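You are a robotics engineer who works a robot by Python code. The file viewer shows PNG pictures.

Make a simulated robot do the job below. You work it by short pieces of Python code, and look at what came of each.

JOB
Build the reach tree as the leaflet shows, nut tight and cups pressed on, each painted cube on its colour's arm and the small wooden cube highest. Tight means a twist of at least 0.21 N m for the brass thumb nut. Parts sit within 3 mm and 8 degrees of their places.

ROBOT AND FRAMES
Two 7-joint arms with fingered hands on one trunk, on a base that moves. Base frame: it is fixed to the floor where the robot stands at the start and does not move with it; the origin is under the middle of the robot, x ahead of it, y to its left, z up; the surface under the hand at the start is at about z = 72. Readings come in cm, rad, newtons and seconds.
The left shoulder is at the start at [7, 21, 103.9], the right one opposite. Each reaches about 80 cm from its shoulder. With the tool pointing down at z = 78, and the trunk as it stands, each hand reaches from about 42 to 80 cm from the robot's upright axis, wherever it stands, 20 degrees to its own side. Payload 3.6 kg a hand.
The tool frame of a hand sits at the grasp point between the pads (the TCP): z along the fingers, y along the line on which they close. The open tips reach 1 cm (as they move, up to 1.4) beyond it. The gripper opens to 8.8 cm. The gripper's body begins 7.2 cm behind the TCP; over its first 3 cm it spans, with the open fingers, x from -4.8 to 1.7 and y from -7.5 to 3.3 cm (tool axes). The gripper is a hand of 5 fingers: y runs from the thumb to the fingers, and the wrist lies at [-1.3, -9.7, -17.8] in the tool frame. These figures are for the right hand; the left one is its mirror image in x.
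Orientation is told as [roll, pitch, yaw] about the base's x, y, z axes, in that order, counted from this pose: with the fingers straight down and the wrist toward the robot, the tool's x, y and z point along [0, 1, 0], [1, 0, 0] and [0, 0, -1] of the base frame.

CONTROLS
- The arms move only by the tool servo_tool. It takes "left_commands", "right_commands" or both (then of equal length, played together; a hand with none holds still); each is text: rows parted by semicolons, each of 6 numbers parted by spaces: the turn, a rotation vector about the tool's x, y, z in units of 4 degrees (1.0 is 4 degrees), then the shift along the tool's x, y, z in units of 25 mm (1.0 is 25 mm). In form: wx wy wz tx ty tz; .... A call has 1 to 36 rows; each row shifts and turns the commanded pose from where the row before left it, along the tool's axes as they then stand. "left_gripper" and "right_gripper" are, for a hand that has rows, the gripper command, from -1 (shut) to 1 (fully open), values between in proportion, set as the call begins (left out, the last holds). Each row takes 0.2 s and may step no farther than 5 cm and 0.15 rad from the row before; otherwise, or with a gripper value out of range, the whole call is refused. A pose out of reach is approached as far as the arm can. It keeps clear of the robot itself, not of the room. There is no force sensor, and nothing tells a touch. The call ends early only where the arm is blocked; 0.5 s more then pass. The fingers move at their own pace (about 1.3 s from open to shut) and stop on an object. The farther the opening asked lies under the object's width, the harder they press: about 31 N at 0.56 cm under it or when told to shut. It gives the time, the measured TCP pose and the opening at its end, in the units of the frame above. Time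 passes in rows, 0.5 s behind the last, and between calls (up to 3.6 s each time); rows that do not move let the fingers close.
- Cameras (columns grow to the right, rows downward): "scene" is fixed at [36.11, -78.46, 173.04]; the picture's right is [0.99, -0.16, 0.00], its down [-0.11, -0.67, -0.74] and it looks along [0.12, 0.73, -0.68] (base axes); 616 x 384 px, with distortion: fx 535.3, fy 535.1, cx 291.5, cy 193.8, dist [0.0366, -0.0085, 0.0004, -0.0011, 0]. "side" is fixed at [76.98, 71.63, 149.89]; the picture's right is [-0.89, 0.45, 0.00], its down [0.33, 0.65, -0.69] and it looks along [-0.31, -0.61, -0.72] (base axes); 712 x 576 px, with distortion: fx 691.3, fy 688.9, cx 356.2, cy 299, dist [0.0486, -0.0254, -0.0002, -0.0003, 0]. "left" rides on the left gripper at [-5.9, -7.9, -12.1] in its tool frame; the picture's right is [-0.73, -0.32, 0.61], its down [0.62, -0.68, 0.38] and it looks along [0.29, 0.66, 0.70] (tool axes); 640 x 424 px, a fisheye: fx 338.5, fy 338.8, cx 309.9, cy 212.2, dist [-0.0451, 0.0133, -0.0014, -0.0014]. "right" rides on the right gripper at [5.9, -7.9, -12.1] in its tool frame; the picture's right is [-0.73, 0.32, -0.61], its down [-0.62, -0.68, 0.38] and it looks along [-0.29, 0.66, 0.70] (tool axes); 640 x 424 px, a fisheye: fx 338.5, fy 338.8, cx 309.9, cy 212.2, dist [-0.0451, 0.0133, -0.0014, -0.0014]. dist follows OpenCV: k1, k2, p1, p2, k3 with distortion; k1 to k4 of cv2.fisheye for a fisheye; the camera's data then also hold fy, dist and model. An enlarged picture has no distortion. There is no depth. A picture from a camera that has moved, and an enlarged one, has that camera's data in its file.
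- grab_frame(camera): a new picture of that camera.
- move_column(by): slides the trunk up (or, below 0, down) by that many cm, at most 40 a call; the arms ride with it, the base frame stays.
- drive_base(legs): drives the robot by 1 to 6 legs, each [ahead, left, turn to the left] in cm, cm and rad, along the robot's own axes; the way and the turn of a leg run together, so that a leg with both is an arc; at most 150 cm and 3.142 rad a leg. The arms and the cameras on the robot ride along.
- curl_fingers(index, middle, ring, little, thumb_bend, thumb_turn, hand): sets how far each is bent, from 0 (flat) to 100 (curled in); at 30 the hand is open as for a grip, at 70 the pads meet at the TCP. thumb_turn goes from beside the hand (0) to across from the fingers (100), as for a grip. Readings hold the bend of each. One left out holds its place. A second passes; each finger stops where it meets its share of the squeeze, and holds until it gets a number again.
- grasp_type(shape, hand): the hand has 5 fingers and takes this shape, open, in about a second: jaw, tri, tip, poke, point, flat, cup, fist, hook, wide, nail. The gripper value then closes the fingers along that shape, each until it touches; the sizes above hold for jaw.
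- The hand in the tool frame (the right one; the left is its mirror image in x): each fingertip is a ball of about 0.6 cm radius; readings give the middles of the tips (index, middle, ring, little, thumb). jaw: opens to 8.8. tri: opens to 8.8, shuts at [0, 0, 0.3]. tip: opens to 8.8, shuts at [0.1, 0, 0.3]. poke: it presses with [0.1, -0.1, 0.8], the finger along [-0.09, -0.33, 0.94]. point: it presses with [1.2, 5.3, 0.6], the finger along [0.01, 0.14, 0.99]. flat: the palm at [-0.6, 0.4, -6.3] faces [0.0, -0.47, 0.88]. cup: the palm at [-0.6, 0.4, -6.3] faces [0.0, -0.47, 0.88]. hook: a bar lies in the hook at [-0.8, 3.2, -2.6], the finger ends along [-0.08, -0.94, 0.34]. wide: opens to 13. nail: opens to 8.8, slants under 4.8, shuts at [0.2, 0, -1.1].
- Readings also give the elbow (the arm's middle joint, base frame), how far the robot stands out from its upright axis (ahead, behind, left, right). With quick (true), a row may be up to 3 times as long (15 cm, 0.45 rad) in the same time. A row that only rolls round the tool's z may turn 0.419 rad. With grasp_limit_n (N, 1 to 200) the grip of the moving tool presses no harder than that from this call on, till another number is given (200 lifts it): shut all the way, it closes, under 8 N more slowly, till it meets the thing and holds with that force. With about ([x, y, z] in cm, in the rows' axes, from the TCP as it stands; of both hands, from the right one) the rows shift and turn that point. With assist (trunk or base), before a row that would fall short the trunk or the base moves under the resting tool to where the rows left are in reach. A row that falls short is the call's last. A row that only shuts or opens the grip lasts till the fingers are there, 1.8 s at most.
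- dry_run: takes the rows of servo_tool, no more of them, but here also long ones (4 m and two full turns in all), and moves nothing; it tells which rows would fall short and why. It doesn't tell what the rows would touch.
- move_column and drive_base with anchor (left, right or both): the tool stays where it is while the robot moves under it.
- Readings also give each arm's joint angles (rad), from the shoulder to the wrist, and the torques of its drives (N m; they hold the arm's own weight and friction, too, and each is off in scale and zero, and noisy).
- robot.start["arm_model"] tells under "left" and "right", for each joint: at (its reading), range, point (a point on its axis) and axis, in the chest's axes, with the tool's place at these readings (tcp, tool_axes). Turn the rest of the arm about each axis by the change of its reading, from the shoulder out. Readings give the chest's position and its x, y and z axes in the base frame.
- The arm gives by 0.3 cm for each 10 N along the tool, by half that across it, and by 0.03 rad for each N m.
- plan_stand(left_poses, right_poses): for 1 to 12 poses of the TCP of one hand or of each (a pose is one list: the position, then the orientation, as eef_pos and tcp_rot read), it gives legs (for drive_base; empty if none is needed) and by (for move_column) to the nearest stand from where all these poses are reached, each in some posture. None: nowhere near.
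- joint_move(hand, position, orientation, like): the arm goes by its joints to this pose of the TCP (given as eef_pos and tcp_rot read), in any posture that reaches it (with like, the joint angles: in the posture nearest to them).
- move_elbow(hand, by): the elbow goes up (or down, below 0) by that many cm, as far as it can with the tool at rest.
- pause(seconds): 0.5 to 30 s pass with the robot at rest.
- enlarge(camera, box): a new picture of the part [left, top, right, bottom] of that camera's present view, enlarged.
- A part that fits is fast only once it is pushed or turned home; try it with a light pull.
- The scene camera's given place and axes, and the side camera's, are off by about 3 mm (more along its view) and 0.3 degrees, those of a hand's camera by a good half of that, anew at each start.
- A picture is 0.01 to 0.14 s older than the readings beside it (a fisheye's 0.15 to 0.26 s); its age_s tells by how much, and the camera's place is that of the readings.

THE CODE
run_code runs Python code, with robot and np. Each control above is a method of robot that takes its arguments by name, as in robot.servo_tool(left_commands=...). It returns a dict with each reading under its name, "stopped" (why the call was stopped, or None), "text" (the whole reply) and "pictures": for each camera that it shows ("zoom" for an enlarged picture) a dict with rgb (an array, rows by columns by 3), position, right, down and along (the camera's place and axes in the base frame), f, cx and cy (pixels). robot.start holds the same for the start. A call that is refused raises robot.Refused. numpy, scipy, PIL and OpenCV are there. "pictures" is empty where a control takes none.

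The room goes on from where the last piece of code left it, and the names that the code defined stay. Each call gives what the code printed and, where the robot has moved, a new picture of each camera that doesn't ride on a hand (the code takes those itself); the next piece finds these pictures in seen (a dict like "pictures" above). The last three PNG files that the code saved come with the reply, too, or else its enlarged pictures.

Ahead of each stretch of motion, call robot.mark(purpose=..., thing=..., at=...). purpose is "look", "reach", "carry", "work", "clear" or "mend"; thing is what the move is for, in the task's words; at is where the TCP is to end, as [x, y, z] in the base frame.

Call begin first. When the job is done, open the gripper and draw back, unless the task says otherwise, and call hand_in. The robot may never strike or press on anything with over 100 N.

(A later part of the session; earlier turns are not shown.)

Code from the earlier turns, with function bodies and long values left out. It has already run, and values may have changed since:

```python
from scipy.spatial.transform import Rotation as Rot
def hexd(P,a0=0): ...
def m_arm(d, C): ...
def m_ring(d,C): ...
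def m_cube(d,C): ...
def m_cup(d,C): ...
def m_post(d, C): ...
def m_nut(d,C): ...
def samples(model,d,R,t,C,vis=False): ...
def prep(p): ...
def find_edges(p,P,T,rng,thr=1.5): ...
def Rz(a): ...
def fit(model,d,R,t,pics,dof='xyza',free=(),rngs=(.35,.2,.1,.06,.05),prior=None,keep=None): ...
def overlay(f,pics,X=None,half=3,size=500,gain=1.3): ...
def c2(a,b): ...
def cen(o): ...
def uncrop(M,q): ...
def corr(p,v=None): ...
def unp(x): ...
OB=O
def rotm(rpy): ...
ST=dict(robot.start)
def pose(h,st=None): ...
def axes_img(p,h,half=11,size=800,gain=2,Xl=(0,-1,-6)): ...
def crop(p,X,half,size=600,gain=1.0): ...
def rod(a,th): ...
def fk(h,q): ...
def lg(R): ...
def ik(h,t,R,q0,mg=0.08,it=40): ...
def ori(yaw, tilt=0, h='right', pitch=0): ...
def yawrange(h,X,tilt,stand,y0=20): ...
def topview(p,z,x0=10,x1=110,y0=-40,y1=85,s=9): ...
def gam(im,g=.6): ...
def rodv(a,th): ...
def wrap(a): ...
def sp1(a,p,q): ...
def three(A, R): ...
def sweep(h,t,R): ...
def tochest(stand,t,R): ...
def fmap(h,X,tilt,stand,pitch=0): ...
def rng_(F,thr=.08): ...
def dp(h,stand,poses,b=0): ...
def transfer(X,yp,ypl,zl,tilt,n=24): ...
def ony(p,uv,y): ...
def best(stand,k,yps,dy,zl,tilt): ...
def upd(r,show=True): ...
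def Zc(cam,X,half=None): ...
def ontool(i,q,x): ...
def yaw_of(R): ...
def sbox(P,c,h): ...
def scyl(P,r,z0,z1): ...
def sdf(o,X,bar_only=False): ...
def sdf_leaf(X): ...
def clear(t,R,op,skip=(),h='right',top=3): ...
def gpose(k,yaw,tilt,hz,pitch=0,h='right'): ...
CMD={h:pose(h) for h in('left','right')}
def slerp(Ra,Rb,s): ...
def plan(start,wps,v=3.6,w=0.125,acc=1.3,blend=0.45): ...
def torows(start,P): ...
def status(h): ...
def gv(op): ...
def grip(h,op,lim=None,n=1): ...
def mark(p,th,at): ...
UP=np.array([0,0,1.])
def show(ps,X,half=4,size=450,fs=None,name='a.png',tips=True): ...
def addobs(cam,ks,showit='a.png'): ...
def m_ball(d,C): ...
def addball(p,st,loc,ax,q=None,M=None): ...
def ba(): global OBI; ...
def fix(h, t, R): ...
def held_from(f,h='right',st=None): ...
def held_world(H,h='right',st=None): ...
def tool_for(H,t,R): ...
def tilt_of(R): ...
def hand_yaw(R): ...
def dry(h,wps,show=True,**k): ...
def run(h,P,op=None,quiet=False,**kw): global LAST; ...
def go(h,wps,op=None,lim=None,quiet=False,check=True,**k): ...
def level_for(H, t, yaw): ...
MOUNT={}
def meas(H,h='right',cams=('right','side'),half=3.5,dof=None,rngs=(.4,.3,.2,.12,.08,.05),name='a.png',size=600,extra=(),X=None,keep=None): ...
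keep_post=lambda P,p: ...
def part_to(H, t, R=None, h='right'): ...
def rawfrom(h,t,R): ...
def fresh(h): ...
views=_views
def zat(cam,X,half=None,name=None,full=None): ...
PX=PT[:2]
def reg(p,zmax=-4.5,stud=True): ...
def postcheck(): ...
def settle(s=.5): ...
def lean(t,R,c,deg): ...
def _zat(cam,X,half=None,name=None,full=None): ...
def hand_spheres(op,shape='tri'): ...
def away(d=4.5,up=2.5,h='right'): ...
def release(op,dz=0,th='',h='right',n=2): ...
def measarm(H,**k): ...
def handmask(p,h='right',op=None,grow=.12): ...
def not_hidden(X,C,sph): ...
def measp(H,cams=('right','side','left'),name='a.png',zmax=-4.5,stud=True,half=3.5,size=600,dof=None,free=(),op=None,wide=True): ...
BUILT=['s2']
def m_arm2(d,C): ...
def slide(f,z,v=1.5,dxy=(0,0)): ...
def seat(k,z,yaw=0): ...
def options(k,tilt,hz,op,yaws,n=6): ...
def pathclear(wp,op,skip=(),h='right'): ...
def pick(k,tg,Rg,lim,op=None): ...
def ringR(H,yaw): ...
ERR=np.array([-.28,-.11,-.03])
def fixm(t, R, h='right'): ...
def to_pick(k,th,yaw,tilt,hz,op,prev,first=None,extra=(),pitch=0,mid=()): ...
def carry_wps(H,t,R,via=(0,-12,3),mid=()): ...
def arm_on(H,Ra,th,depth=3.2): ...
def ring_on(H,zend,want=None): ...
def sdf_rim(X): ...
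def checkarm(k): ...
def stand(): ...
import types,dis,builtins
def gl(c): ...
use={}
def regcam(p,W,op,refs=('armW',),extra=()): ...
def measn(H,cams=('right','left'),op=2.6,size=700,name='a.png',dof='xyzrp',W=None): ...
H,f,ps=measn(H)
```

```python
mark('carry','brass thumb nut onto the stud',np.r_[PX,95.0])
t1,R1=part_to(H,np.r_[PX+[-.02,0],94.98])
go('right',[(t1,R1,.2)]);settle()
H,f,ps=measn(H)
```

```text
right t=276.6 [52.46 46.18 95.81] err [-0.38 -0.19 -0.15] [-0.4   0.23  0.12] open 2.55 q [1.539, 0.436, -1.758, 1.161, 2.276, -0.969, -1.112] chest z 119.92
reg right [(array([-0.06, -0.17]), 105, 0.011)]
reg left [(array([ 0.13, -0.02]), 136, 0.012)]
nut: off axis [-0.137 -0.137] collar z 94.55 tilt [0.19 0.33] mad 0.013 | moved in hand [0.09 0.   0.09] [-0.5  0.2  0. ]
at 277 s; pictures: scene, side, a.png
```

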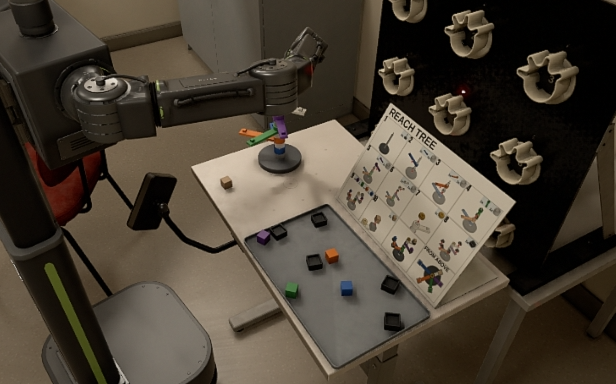

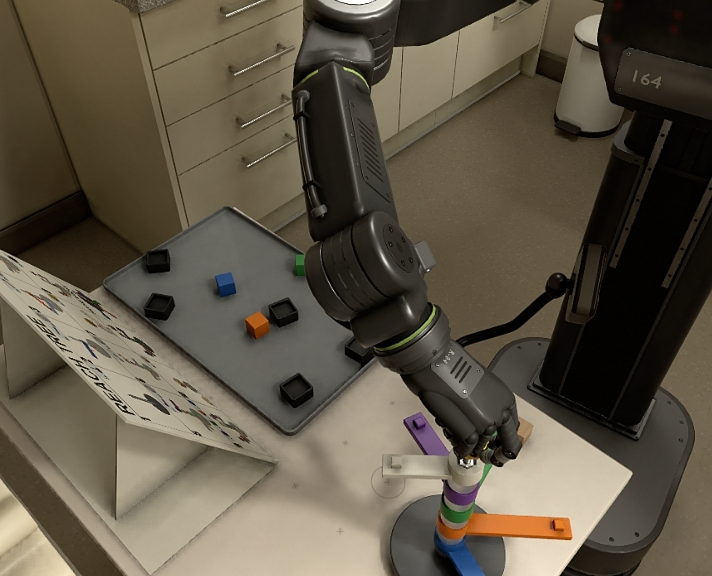

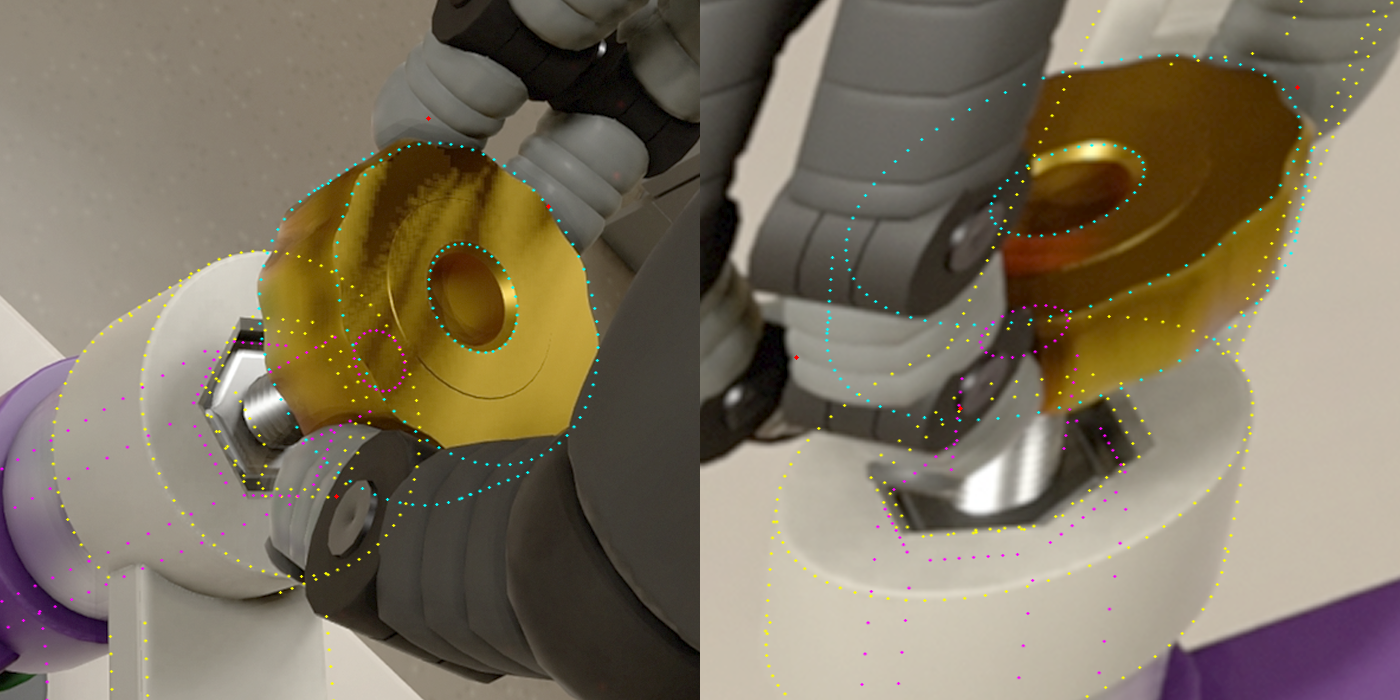

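```python
mark('work','brass thumb nut onto the stud',np.r_[PX,95.2])
t1,R1=CMD['right'];t1=t1+[.11,.11,0]
go('right',[(t1-.02*UP,R1,.12),(t1-.55*UP,R1,.2)]);settle()
H,f,ps=measn(H)
```

```text
right t=278.3 [52.46 46.4  95.39] err [-0.49 -0.08 -0.02] [-0.4   0.23  0.12] open 2.07 q [1.525, 0.426, -1.756, 1.145, 2.272, -0.965, -1.121] chest z 119.92
reg right [(array([-0.05,  0.01]), 112, 0.009)]
reg left [(array([ 0.13, -0.02]), 133, 0.013)]
nut: off axis [0.039 0.09 ] collar z 94.14 tilt [ 1.08 -8.5 ] mad 0.012 | moved in hand [ 0.16  0.02 -0.01] [8.8 0.9 0.1]
at 279 s; pictures: scene, side, a.png
```

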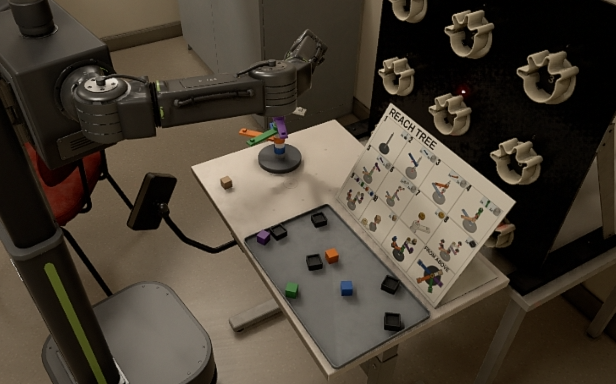

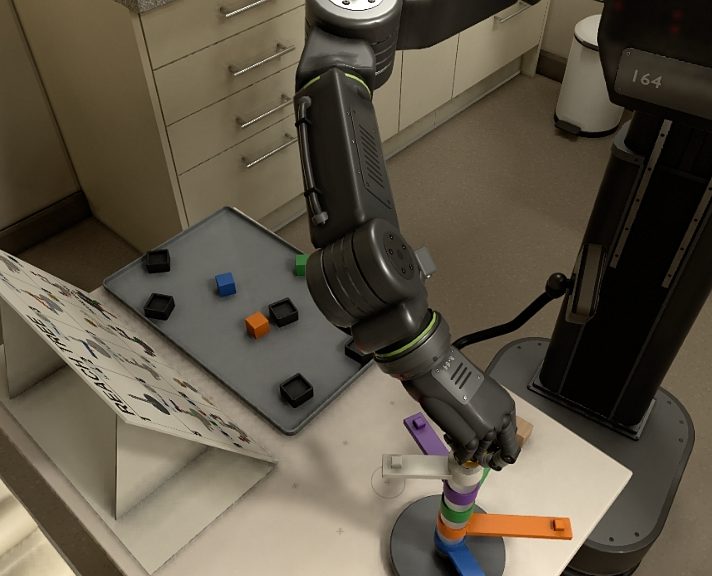

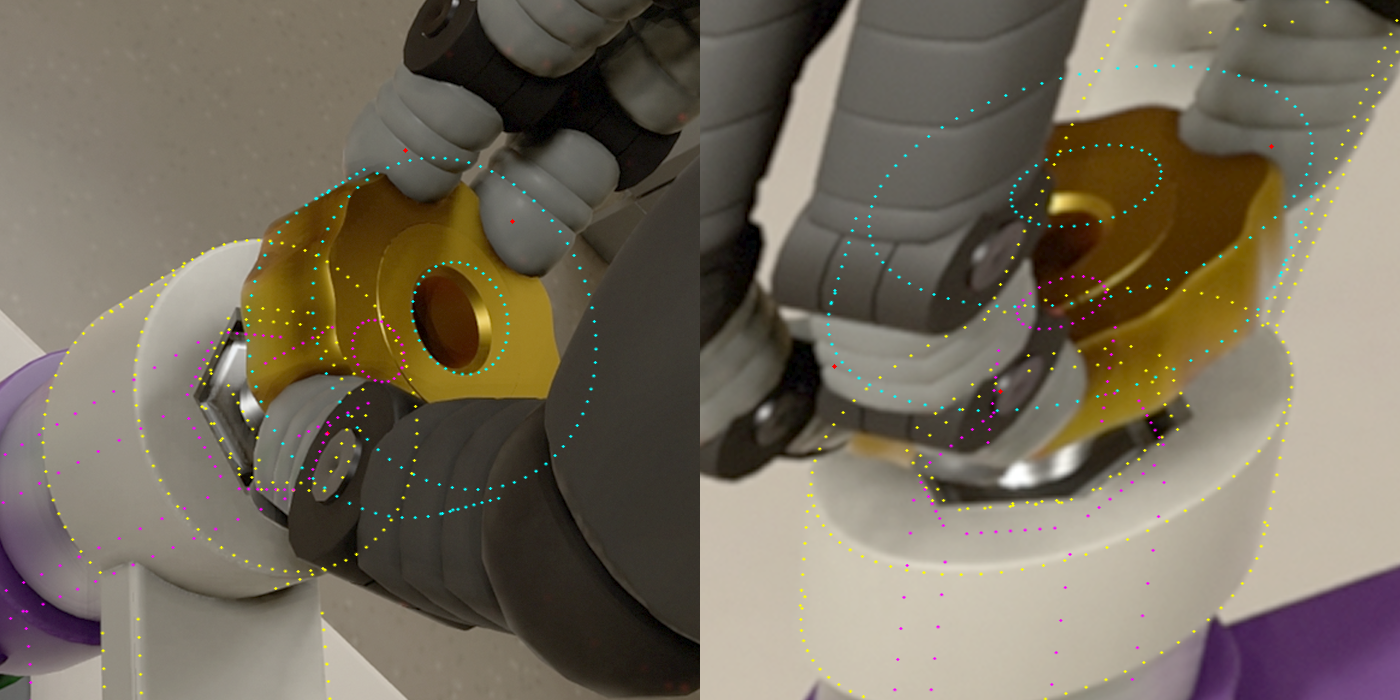

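```python
def nutfit(ps,op=2.2,zs=(94.4,94.1,93.8),tl=(-16,-8,0,8),W=None):
    W=W or OB['nut'];sph=handmask(None,op=op);out=[];ax=pose('right')[1][:,0]
    for z in zs:
        for a in tl:
            R_=Rot.from_rotvec(ax*np.radians(a)).as_matrix();t_=np.r_[PX,z]
            kh=lambda P,q:not_hidden(P@R_.T+t_,q['position'],sph)
            try: g=fit(m_nut,W['d'],R_,t_,ps,'xyzrp',rngs=(.4,.3,.2,.12,.08,.06),keep=kh)
            except Exception as e: continue
            out.append(g)
    out.sort(key=lambda g:g['mad']/max(1,sum(g['n']))**.5)
    for g in out[:8]: print((g['t']-np.r_[PX,0]).round(2),tilt_of(g['R']),round(g['mad'],3),g['n'])
    return out
out=nutfit(ps)
X=np.r_[PX,94.3]
show(ps,X,3.0,700,[out[0]],'a.png')
ps2=views(X,3.0,('right','left','side'),size=600,name='b.png')
print(ST['right_fingertips'],ST['right_bend'],ST['right_joint torques'])
```

```text
[1.00e-02 8.00e-02 9.41e+01] [2.93 6.64] 0.012 [100, 83]
[1.00e-02 8.00e-02 9.41e+01] [2.91 6.63] 0.013 [103, 83]
[ 0.24  0.13 93.97] [-18.36   1.14] 0.011 [77, 57]
[-1.000e-01  3.000e-02  9.438e+01] [ 13.6  -14.92] 0.012 [84, 75]
[2.000e-02 9.000e-02 9.408e+01] [  3.05 -21.26] 0.012 [80, 55]
[ 3.000e-02 -6.000e-02  9.424e+01] [1.64 7.52] 0.012 [101, 54]
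[1.00e-02 8.00e-02 9.41e+01] [2.93 6.61] 0.014 [103, 79]
[ 0.27  0.3  93.86] [-15.88 -19.42] 0.012 [80, 51]
[[0.66, 1.44, 0.31], [-0.76, 1.65, 0.38], [-2.24, -0.44, -5.53], [-3.11, -0.41, -5.93], [0.23, -1.48, 0.26]] [63.0, 60.0, 100.0, 100.0, 61.0, 100.0] [14.54, 0.3, 5.7, -0.63, 0.43, 0.46, 0.02]
at 279 s; pictures: a.png, b.png
```

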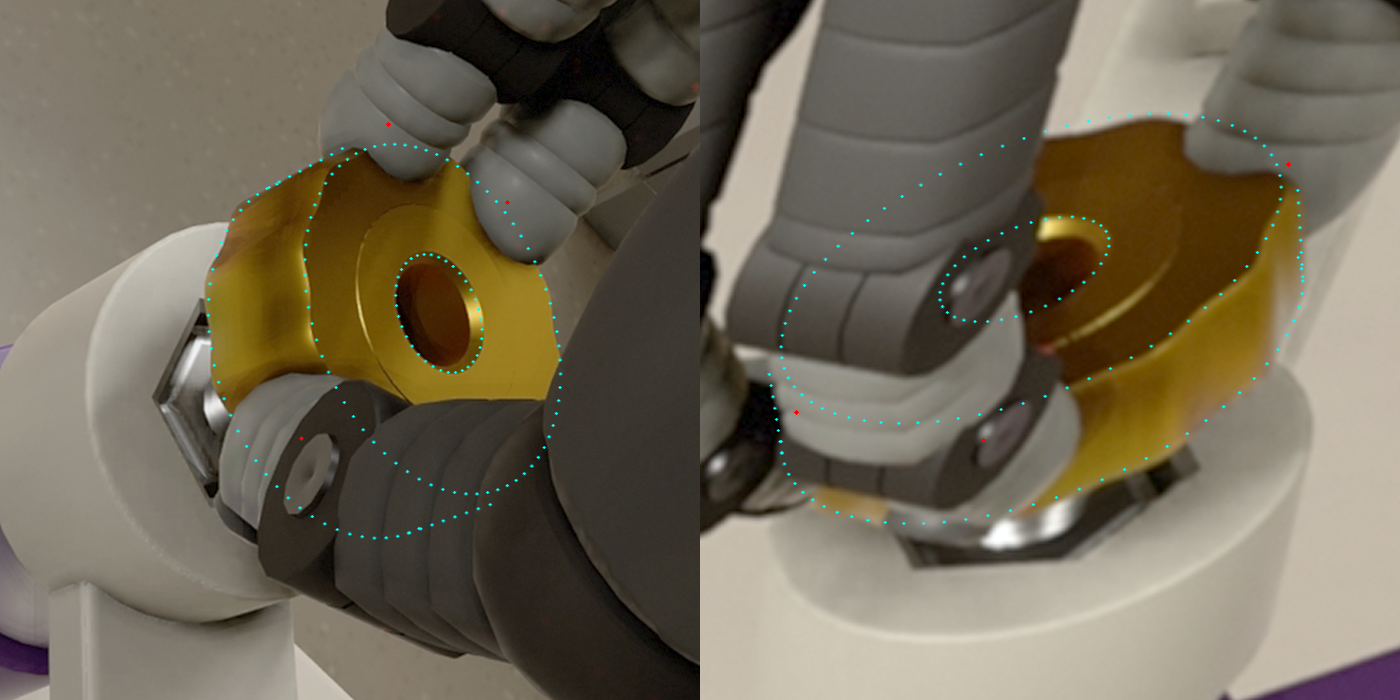

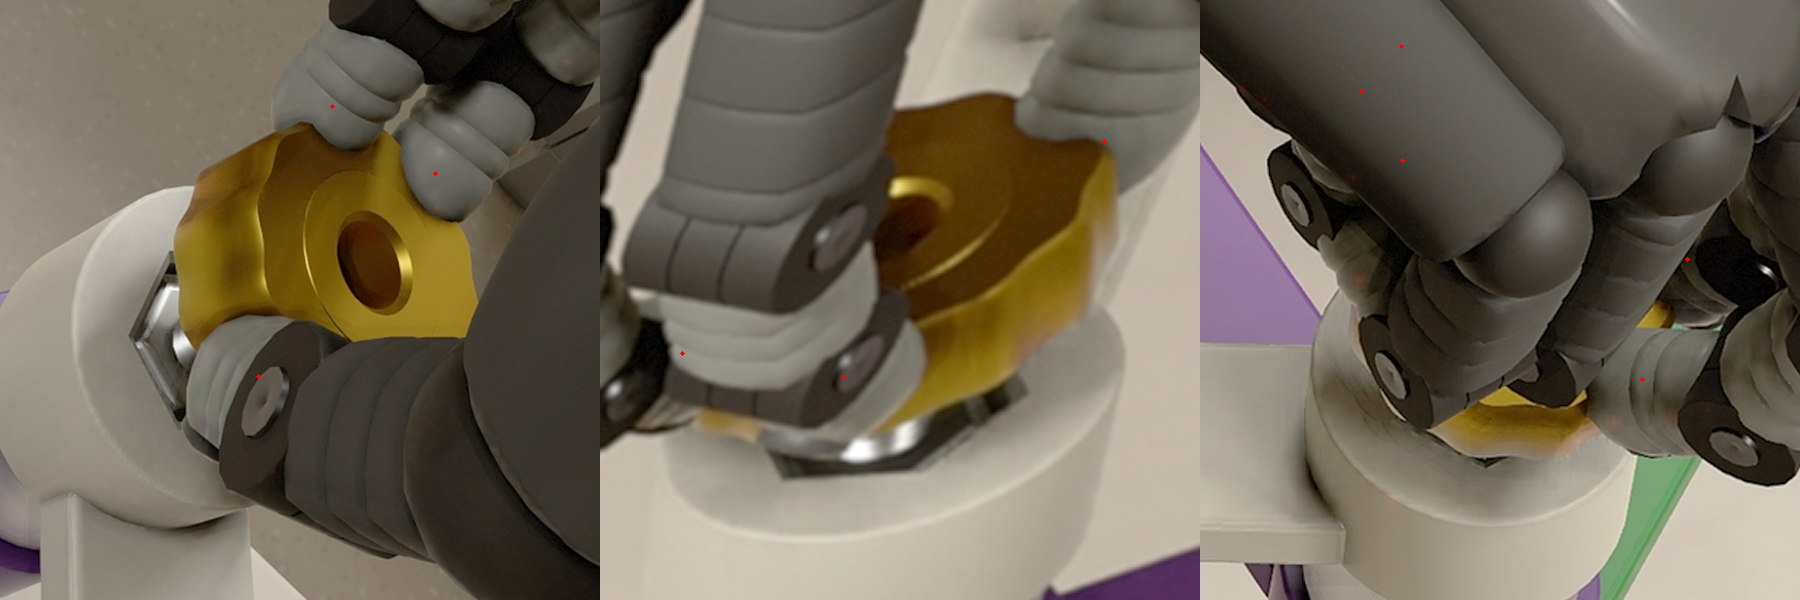

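```python
mark('mend','brass thumb nut: let it settle on the stud',pose('right')[0])
run('right',[CMD['right']]*2,4.0);settle()
def nutnow(op=4.0,zs=(93.9,93.6,93.3),cams=('right','left','side'),name='a.png',tl=(0,),z0=94.0):
    X=np.r_[PX,z0];ps=[];W=dict(OB['nut'],t=np.r_[PX,zs[0]],R=np.eye(3))
    for p in views(X,3.2,cams,name=None):
        if p['cam'] in MOUNT: p=dict(p,position=p['position']-regcam(p,W,op))
        ps.append(p)
    out=nutfit(ps,op,zs,tl);show(ps,X,3.2,600,[out[0]],name);return out[0],ps
np.set_printoptions(suppress=True)
g,ps=nutnow()
```

```text
right t=280.4 [52.48 46.43 95.39] err [-0.47 -0.05 -0.02] [-0.4   0.23  0.12] open 3.91 q [1.525, 0.428, -1.756, 1.145, 2.272, -0.965, -1.121] chest z 119.92
reg right [(array([-0.06,  0.  ]), 86, 0.009)]
reg left [(array([ 0.1 , -0.02]), 121, 0.011)]
[ 0.02  0.04 93.62] [ 0.11 -0.48] 0.013 [130, 104, 9]
[ 0.02  0.04 93.63] [-0.02 -0.64] 0.014 [123, 105, 24]
[ 0.01  0.04 93.62] [ 0.07 -0.65] 0.014 [125, 103, 18]
at 281 s; pictures: scene, side, a.png
```

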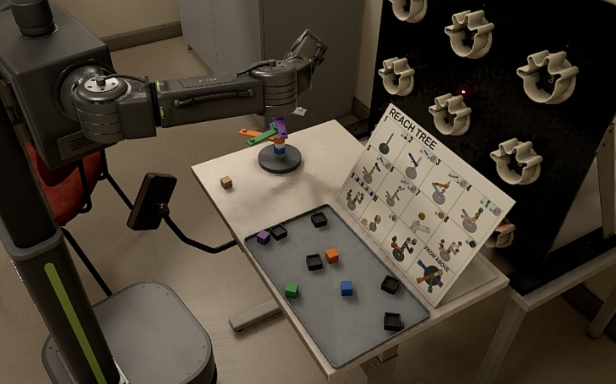

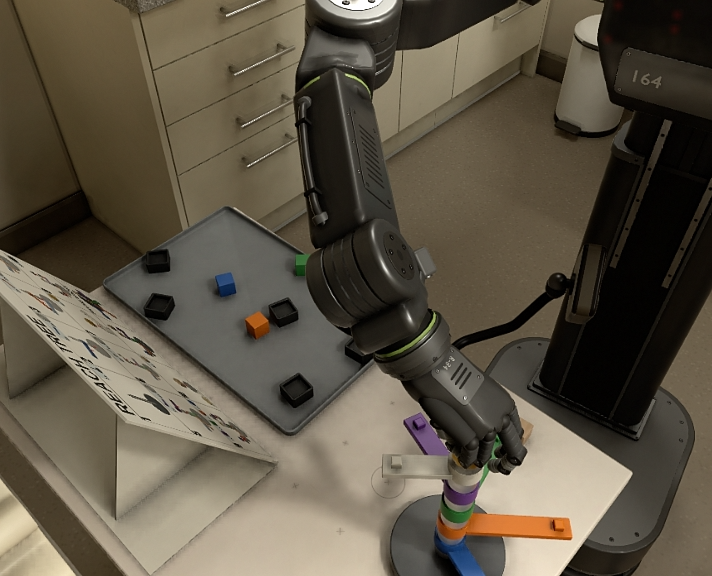

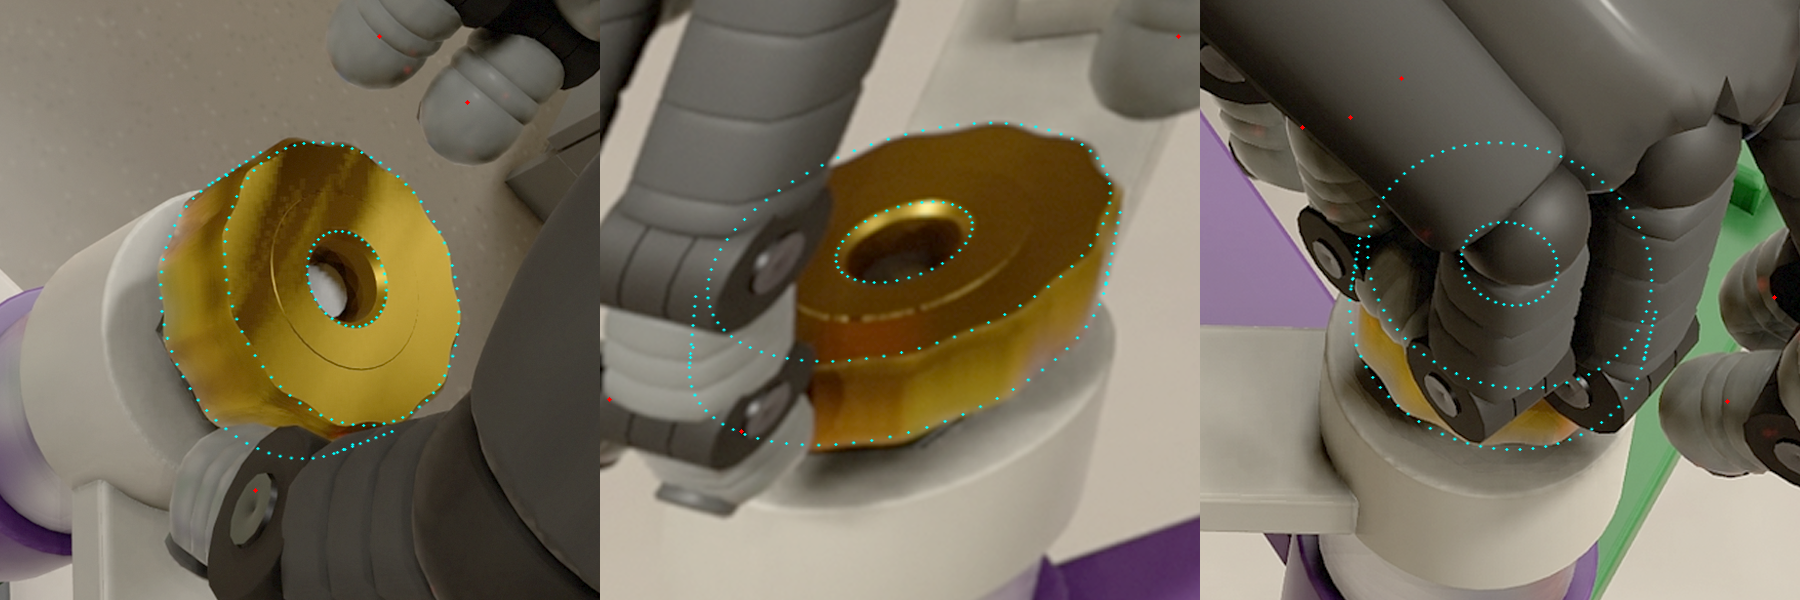

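```python
NC=np.array([53.03,46.53])
def rollP(t,y0,y1,peak=13):
    n=int(np.ceil(abs(y1-y0)/peak))+2;w_=np.minimum(1,np.minimum(np.arange(1,n+1),np.arange(n,0,-1))/3.);c=np.cumsum(w_)/w_.sum()
    return [(np.array(t,float),ori(y0+(y1-y0)*s_,0)) for s_ in c]
def dryP(h,P,start=None):
    r=robot.dry_run(**{h+'_commands':';'.join(torows(CMD[h],P))});return 'every row is in reach' in r['text'],r['text'].split('\n')[0]
tn=np.r_[NC,94.46]
P0=plan(CMD['right'],[(tn,ori(130,0),.6)])
for y1 in (-20,-25,-30): print(y1,len(P0),dryP('right',P0+rollP(tn,130,y1,9)))
```

```text
-20 10 (True, 'every row is in reach')
-25 10 (True, 'every row is in reach')
-30 10 (True, 'every row is in reach')
at 281 s; pictures: scene, side
```

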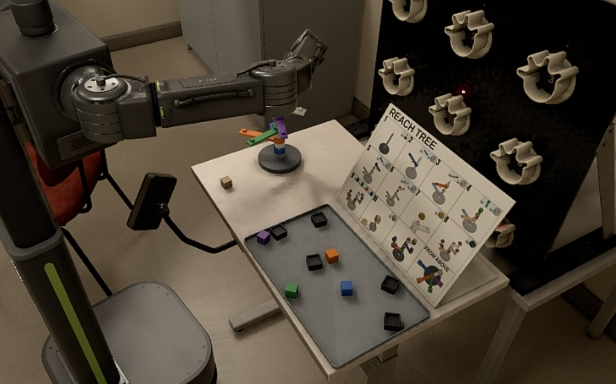

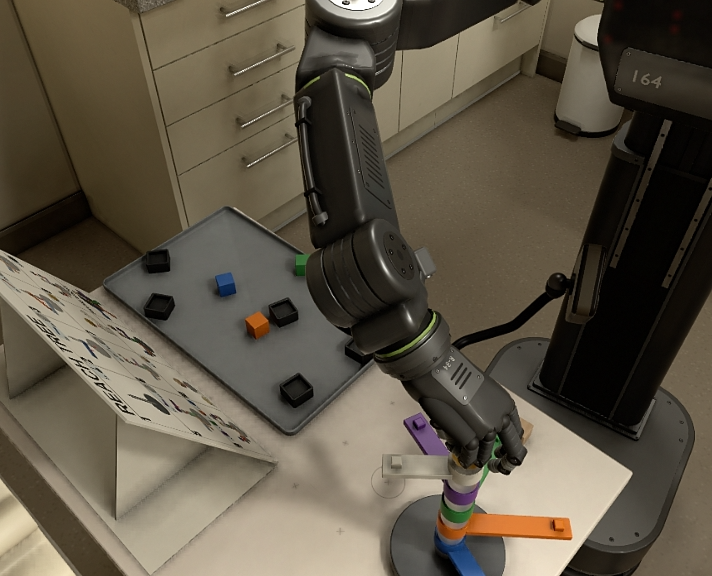

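```python
mark('reach','brass thumb nut',tn+ERR)
go('right',[(tn,ori(128,0),.9)],quiet=True)
grip('right',0,lim=8);settle()
g,ps=nutnow(op=2.7,zs=(93.6,))
```

```text
right t=284.1 [52.58 46.32 94.46] err [-0.45 -0.21  0.  ] [-0.37  0.29  0.17] open 2.54 q [1.515, 0.346, -1.749, 1.026, 2.251, -1.103, -1.246] chest z 119.92
  tips [[0.9, 1.78, 0.36], [-0.6, 1.74, 0.24], [-2.08, -0.61, -5.23], [-3.04, -0.69, -5.73], [0.02, -1.98, 0.22]] [59.0, 59.0, 99.0, 100.0, 57.0, 100.0]
reg right [(array([-0.  , -0.13]), 71, 0.008)]
reg left [(array([0.08, 0.02]), 67, 0.009)]
[-0.    0.01 93.63] [ 0.54 -0.22] 0.012 [115, 71, 0]
at 285 s; pictures: scene, side, a.png
```

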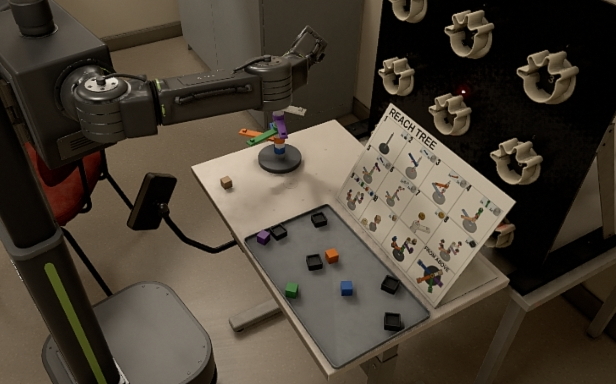

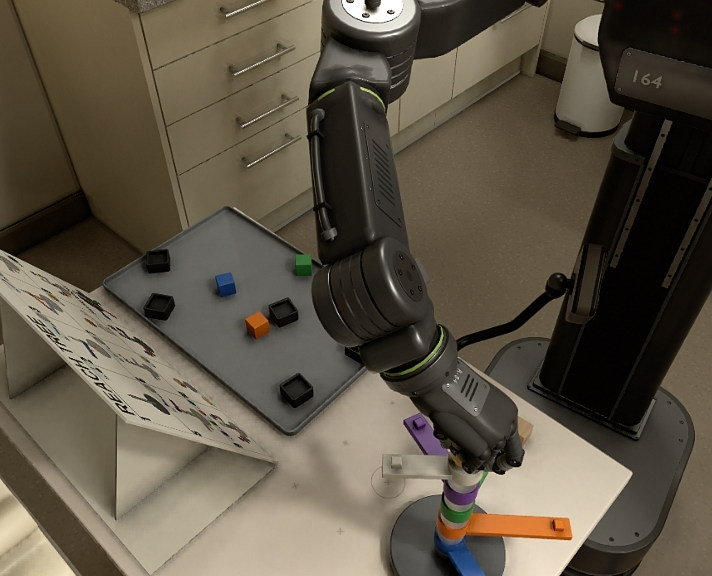

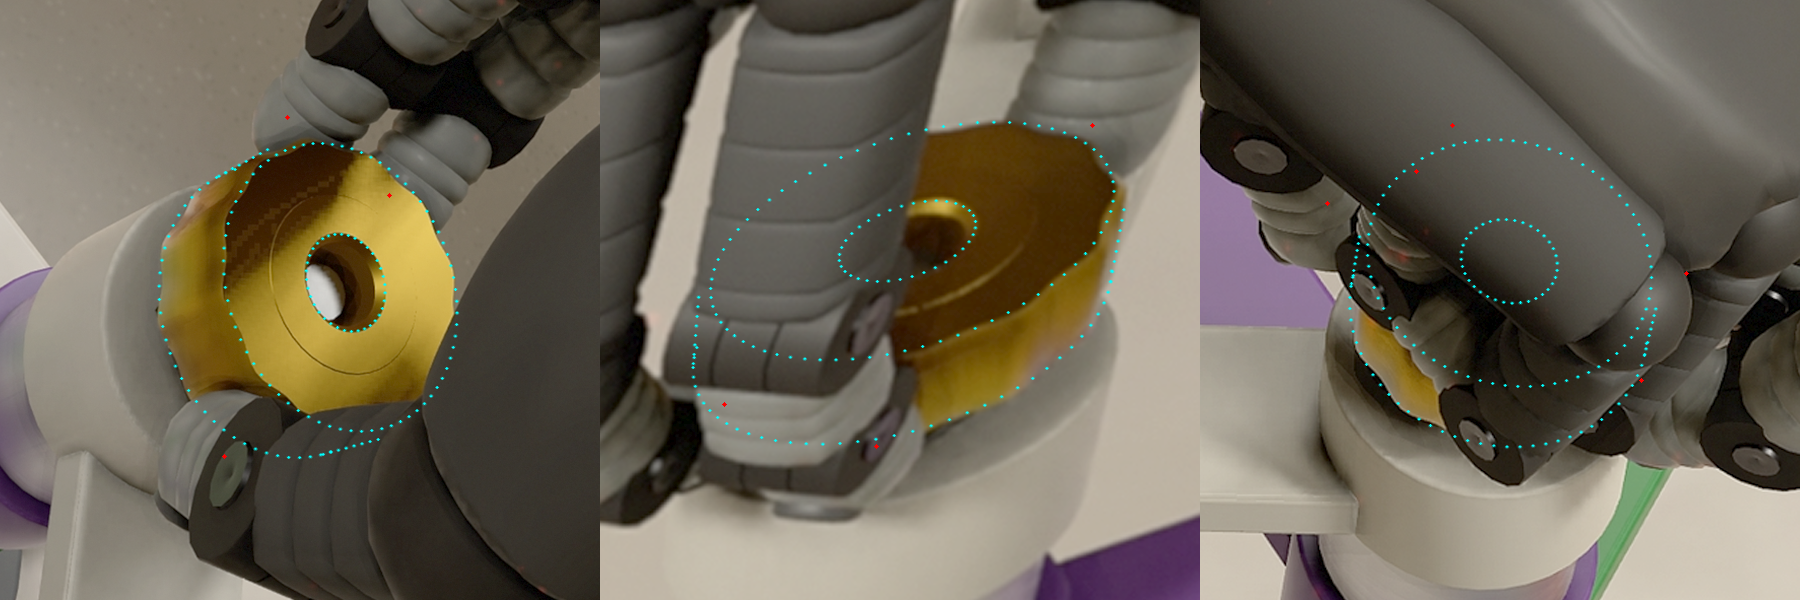

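```python
tn=np.r_[NC+[.02,.05],94.33]
mark('work','brass thumb nut',tn+ERR)
P=[(tn,ori(127,0))]+rollP(tn,127,-22,9.5)
print(dryP('right',P))
run('right',P);settle()
print(ST['right_fingertips'],ST['right_joint torques'])
g,ps=nutnow(op=2.7,zs=(93.6,));postcheck()
```

```text
(True, 'every row is in reach')
right t=289.0 [52.55 46.55 94.26] err [-0.5  -0.03 -0.07] [-0.11  0.04  0.11] open 2.54 q [1.836, -0.007, -2.234, 1.318, 1.463, -1.375, 2.22] chest z 119.63
[[0.82, 1.81, 0.35], [-0.81, 1.9, 0.42], [-2.13, -0.42, -5.49], [-3.02, -0.5, -5.91], [0.14, -2.03, 0.25]] [11.41, -0.01, 3.7, -1.01, 0.54, -0.47, -0.09]
reg right [(array([-0.14,  0.05]), 89, 0.015)]
reg left [(array([0.11, 0.  ]), 67, 0.007)]
[-0.02 -0.01 93.57] [ 0.71 -0.57] 0.014 [125, 56, 144]
post moved [-0.   -0.02  0.  ] tilt [-0.02 -0.07] yaw 36.56 0.008
at 290 s; pictures: scene, side, a.png
```

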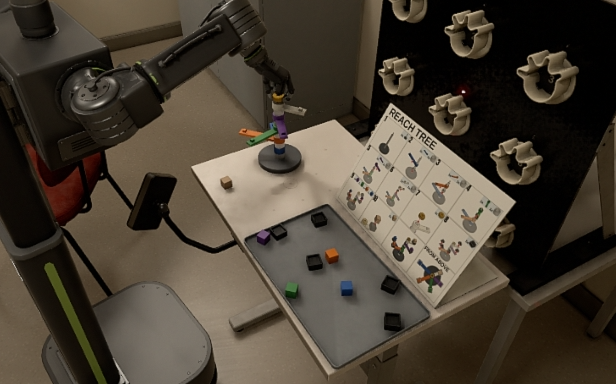

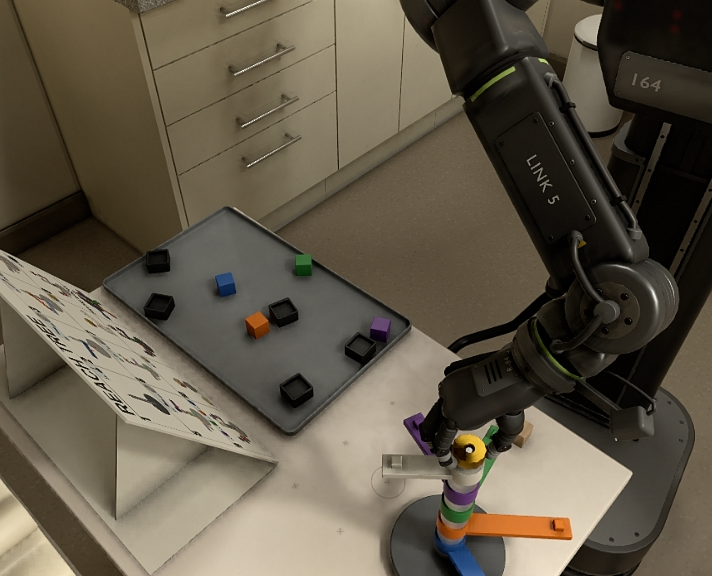

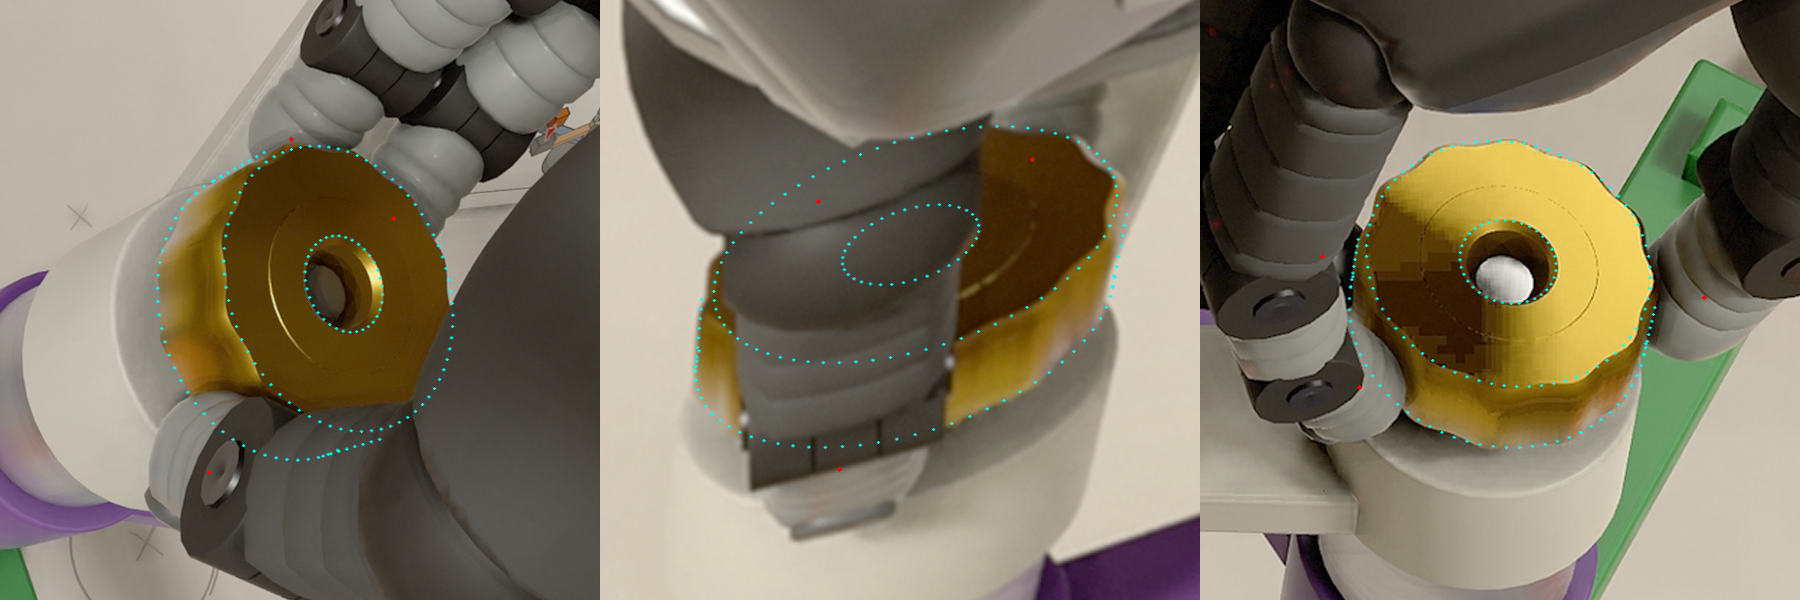

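```python
def nutz(z0,name=None):
    ps=views(np.r_[PX,z0+.6],2.6,('side','scene'),name=None);sph=handmask(None,op=2.7);t_=np.r_[PX,z0]
    g=fit(m_nut,OB['nut']['d'],np.eye(3),t_,ps[:1],'z',rngs=(.15,.1,.08,.06),keep=lambda P,q:not_hidden(P+t_,q['position'],sph))
    if name: show(ps,np.r_[PX,z0+.6],2.6,600,[g],name)
    return g['t'][2]
def armyaw(k='armO'):
    o=OB[k];ps=views(o['t']+o['R']@[o['d']['L']*.6,0,.5],7,('side',),name=None)
    g=fit(o['model'],o['d'],o['R'],o['t'],ps,'a',rngs=(.5,.3,.2,.1,.06));return round(g['yaw'],2)
def stroke(zn,y0=128,y1=-21,lim=8,back=15,fwd=11):
    t0,R0_=CMD['right'];yc=hand_yaw(R0_);tn=np.r_[NC+[.02,.04],zn+.76]
    mark('reach','brass thumb nut: fresh grip',tn+ERR)
    run('right',[(t0,R0_)]+rollP(tn,yc,y0,back),4.0,quiet=True)
    mark('work','brass thumb nut',tn+ERR)
    run('right',[CMD['right']]+rollP(tn,y0,y1,fwd),0,grasp_limit_n=lim)
print(BUILT,nutz(93.57),armyaw())
zn=93.57
stroke(zn);zn=nutz(zn-.05,'a.png');print(zn,armyaw(),ST['right_fingertips'])
```

```text
['s2', 'armB', 's3', 'armO', 's1', 'armG', 's5', 'armP', 's4', 'armW'] 93.59440422497211 150.05
right t=298.2 [52.73 46.47 94.19] err [-0.32 -0.1  -0.14] [-0.34 -0.24  0.14] open 2.38 q [1.81, 0.003, -2.217, 1.319, 1.422, -1.381, 2.211] chest z 120.25
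93.54528328343127 150.08 [[0.79, 1.67, 0.45], [-0.79, 1.76, 0.3], [-2.15, -0.43, -5.51], [-3.08, -0.44, -5.87], [-0.06, -1.95, 0.19]]
at 298 s; pictures: scene, side, a.png
```

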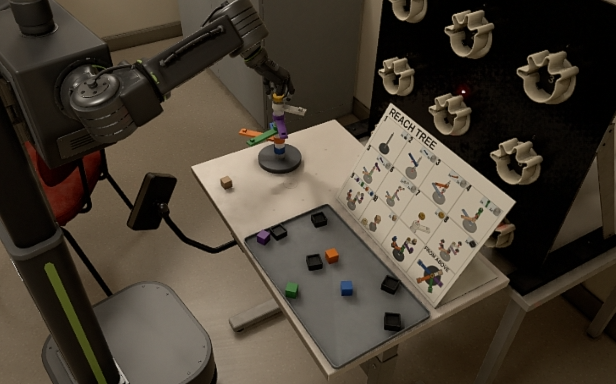

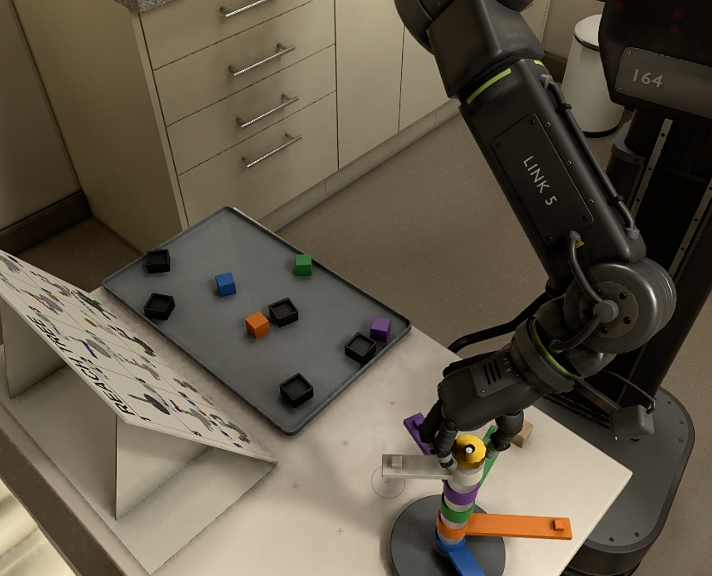

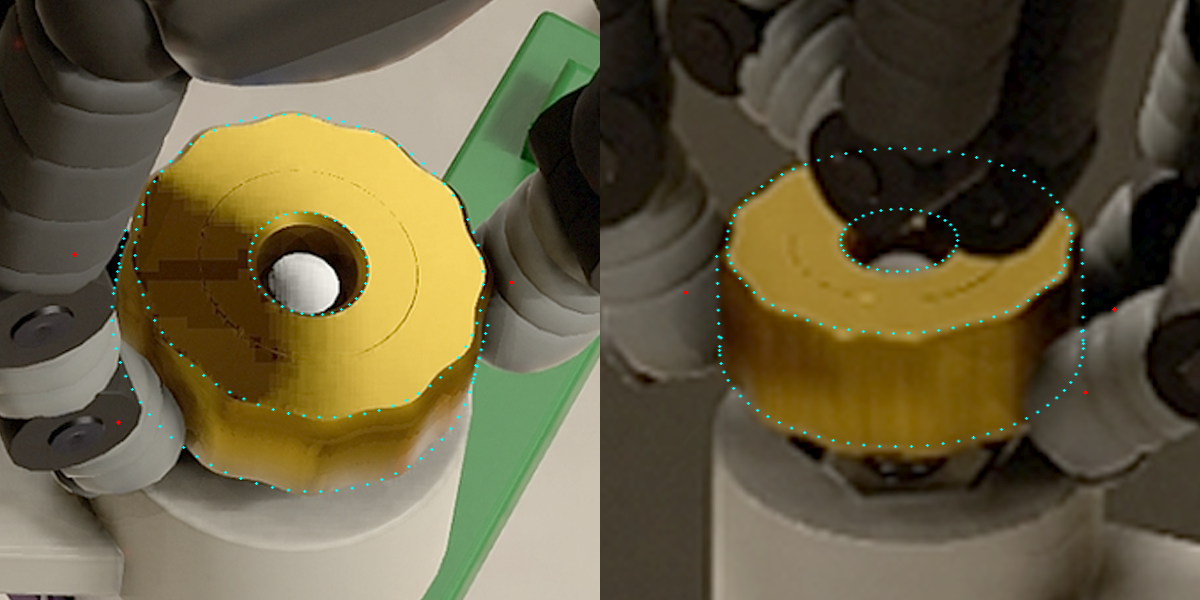

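```python
for i_ in range(4):
    stroke(zn-.03);z2=nutz(zn-.05,'a.png');ay=armyaw();print(round(z2,3),round(zn-z2,3),ay,ST['right_fingertips'][4])
    bad=zn-z2<.03 or abs(ay-150.1)>1.5;zn=z2
    if bad: break
postcheck()
```

```text
right t=306.7 [52.77 46.6  94.17] err [-0.28  0.03 -0.11] [-0.13 -0.01  0.55] open 2.54 q [1.792, 0.012, -2.201, 1.318, 1.398, -1.386, 2.208] chest z 120.37
93.495 0.051 150.11 [0.0, -1.96, 0.2]
right t=315.6 [52.75 46.49 94.07] err [-0.3  -0.08 -0.15] [-0.42  0.04  0.2 ] open 2.49 q [1.806, -0.002, -2.224, 1.309, 1.429, -1.372, 2.204] chest z 120.31
93.444 0.051 150.13 [-0.02, -1.98, 0.19]
right t=324.0 [52.66 46.63 94.11] err [-0.39  0.06 -0.06] [-0.07 -0.03  0.66] open 2.47 q [1.801, 0.012, -2.206, 1.323, 1.407, -1.381, 2.21] chest z 120.0
93.385 0.059 150.14 [0.02, -2.01, 0.2]
right t=332.4 [52.55 46.43 93.87] err [-0.5  -0.14 -0.25] [-0.25 -0.33  0.26] open 2.66 q [1.808, 0.002, -2.224, 1.323, 1.421, -1.372, 2.218] chest z 120.17
93.341 0.045 150.15 [0.03, -1.92, 0.23]
post moved [0.13 0.04 0.  ] tilt [0.33 0.07] yaw 29.95 0.01
at 332 s; pictures: scene, side, a.png
```

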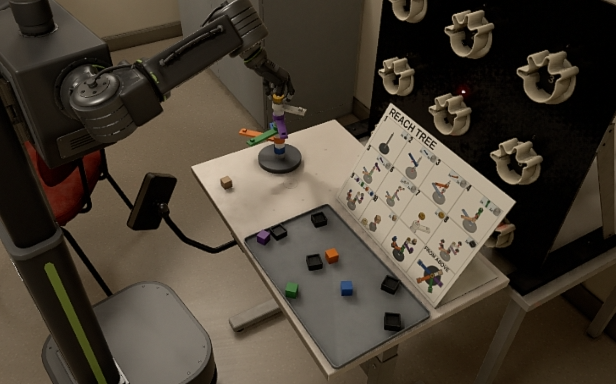

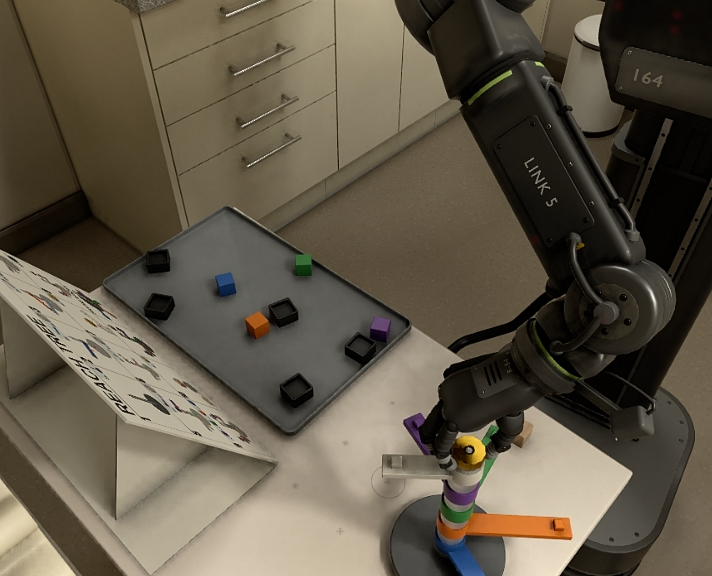

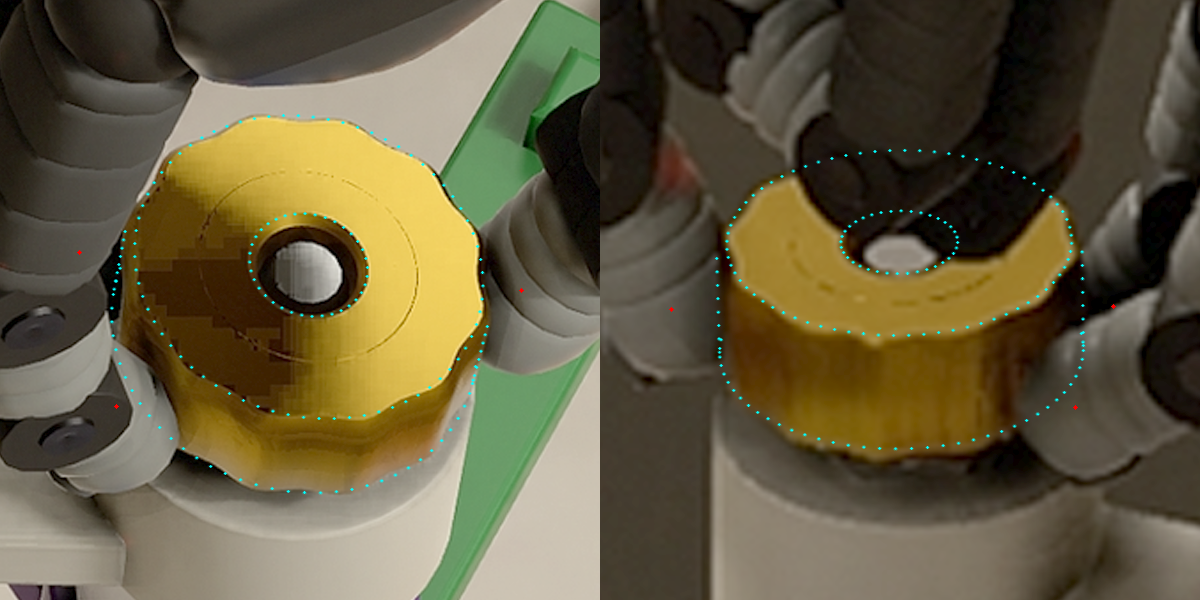

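```python
OB['nut']=dict(OB['nut'],t=np.r_[PX,93.3],R=np.eye(3));BUILT.append('nut')
CMD['left']=pose('left')
def rows2(PL,PR):
    n=max(len(PL),len(PR));PL=list(PL)+[PL[-1]]*(n-len(PL));PR=list(PR)+[PR[-1]]*(n-len(PR))
    return PL,PR,dict(left_commands=';'.join(torows(CMD['left'],PL)),right_commands=';'.join(torows(CMD['right'],PR)))
def dry2(PL,PR):
    r=robot.dry_run(**rows2(PL,PR)[2]);return r['text'].split('\n')[0]
def run2(PL,PR,opL=None,opR=None,**kw):
    PL,PR,a=rows2(PL,PR);assert len(PL)<=36
    if opL is not None:a['left_gripper']=gv(opL)
    if opR is not None:a['right_gripper']=gv(opR)
    r=upd(robot.servo_tool(**a,**kw));CMD['left']=PL[-1];CMD['right']=PR[-1]
    status('left');status('right')
    if r['stopped'] or max(np.linalg.norm(pose(h)[0]-CMD[h][0]) for h in CMD)>1.5: print(r['text']);raise RuntimeError('stopped or short')
o=OB['armB'];gB=fit(o['model'],o['d'],o['R'],o['t'],views(o['t']+o['R']@[7,0,.5],8,('side','scene'),name='a.png',f=[o]),'zap',rngs=(.5,.3,.2,.1,.06));print(gB['t'],gB['yaw'],tilt_of(gB['R']))
tL=np.r_[PX,0]+Rz(90.3)@[8.6,0,0]+[0,0,76.15];RL=ori(0.3,0,'left')
wpL=[(tL+[-8,6,16],RL),(tL+[0,0,7],RL),(tL+[0,0,2.2],RL,1.5)]
PL=plan(CMD['left'],wpL)
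tn=np.r_[NC+[.02,.04],93.3+.76]
PR=[CMD['right']]+rollP(tn,-21,128,15)
print(len(PL),len(PR),dry2(PL,PR))
for t_,R_ in PL[::2]: print(t_.round(1),clear(t_,R_,4.5,[],'left',2))
print(clear(tL,RL,4.5,[],'left',4))
print(dry2(plan(CMD['left'],wpL+[(tL,RL)]),[CMD['right']]))
```

```text
[52.68112361 46.47979404 75.56618115] 90.20657783770248 [ 0.58 -0.  ]
20 13 left hand would fall short: row 13, 14, 15, 16, 17, 18, 19, 20 (row 13: joint 1, 2 at its end (1 is at the shoulder); short by 3.2 cm and 0.017 rad; another posture of the arm reaches the last pose; with assist the robot looks for a place from which the rows are in reach)
[ 20.   67.8 122.1] [('nut', 44.18), ('armW', 45.21)]
[ 23.2  66.9 118.1] [('nut', 39.14), ('armW', 40.14)]
[ 27.6  65.7 112.8] [('nut', 32.62), ('armW', 33.55)]
[ 31.9  64.5 107.6] [('nut', 26.35), ('armW', 27.16)]
[ 36.3  63.4 102.3] [('nut', 20.55), ('armW', 21.15)]
[40.6 62.2 97. ] [('nut', 15.59), ('armW', 15.89)]
[45.  60.5 91.8] [('nut', 11.46), ('armW', 11.53)]
[49.2 57.7 87.1] [('armW', 7.82), ('nut', 7.91)]
[52.5 55.2 82.3] [('armO', 4.72), ('armB', 5.27)]
[52.6 55.1 79.1] [('armB', 2.41), ('armO', 3.96)]
[('armB', 1.11), ('post', 2.33), ('armO', 3.96), ('armP', 5.13)]
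left hand would fall short: row 13, 14, 15, 16, 17, 18, 19, 20, 21 (row 13: joint 1, 2 at its end (1 is at the shoulder); short by 3.6 cm and 0.017 rad; another posture of the arm reaches the last pose; with assist the robot looks for a place from which the rows are in reach)
at 332 s; pictures: scene, side, a.png
```

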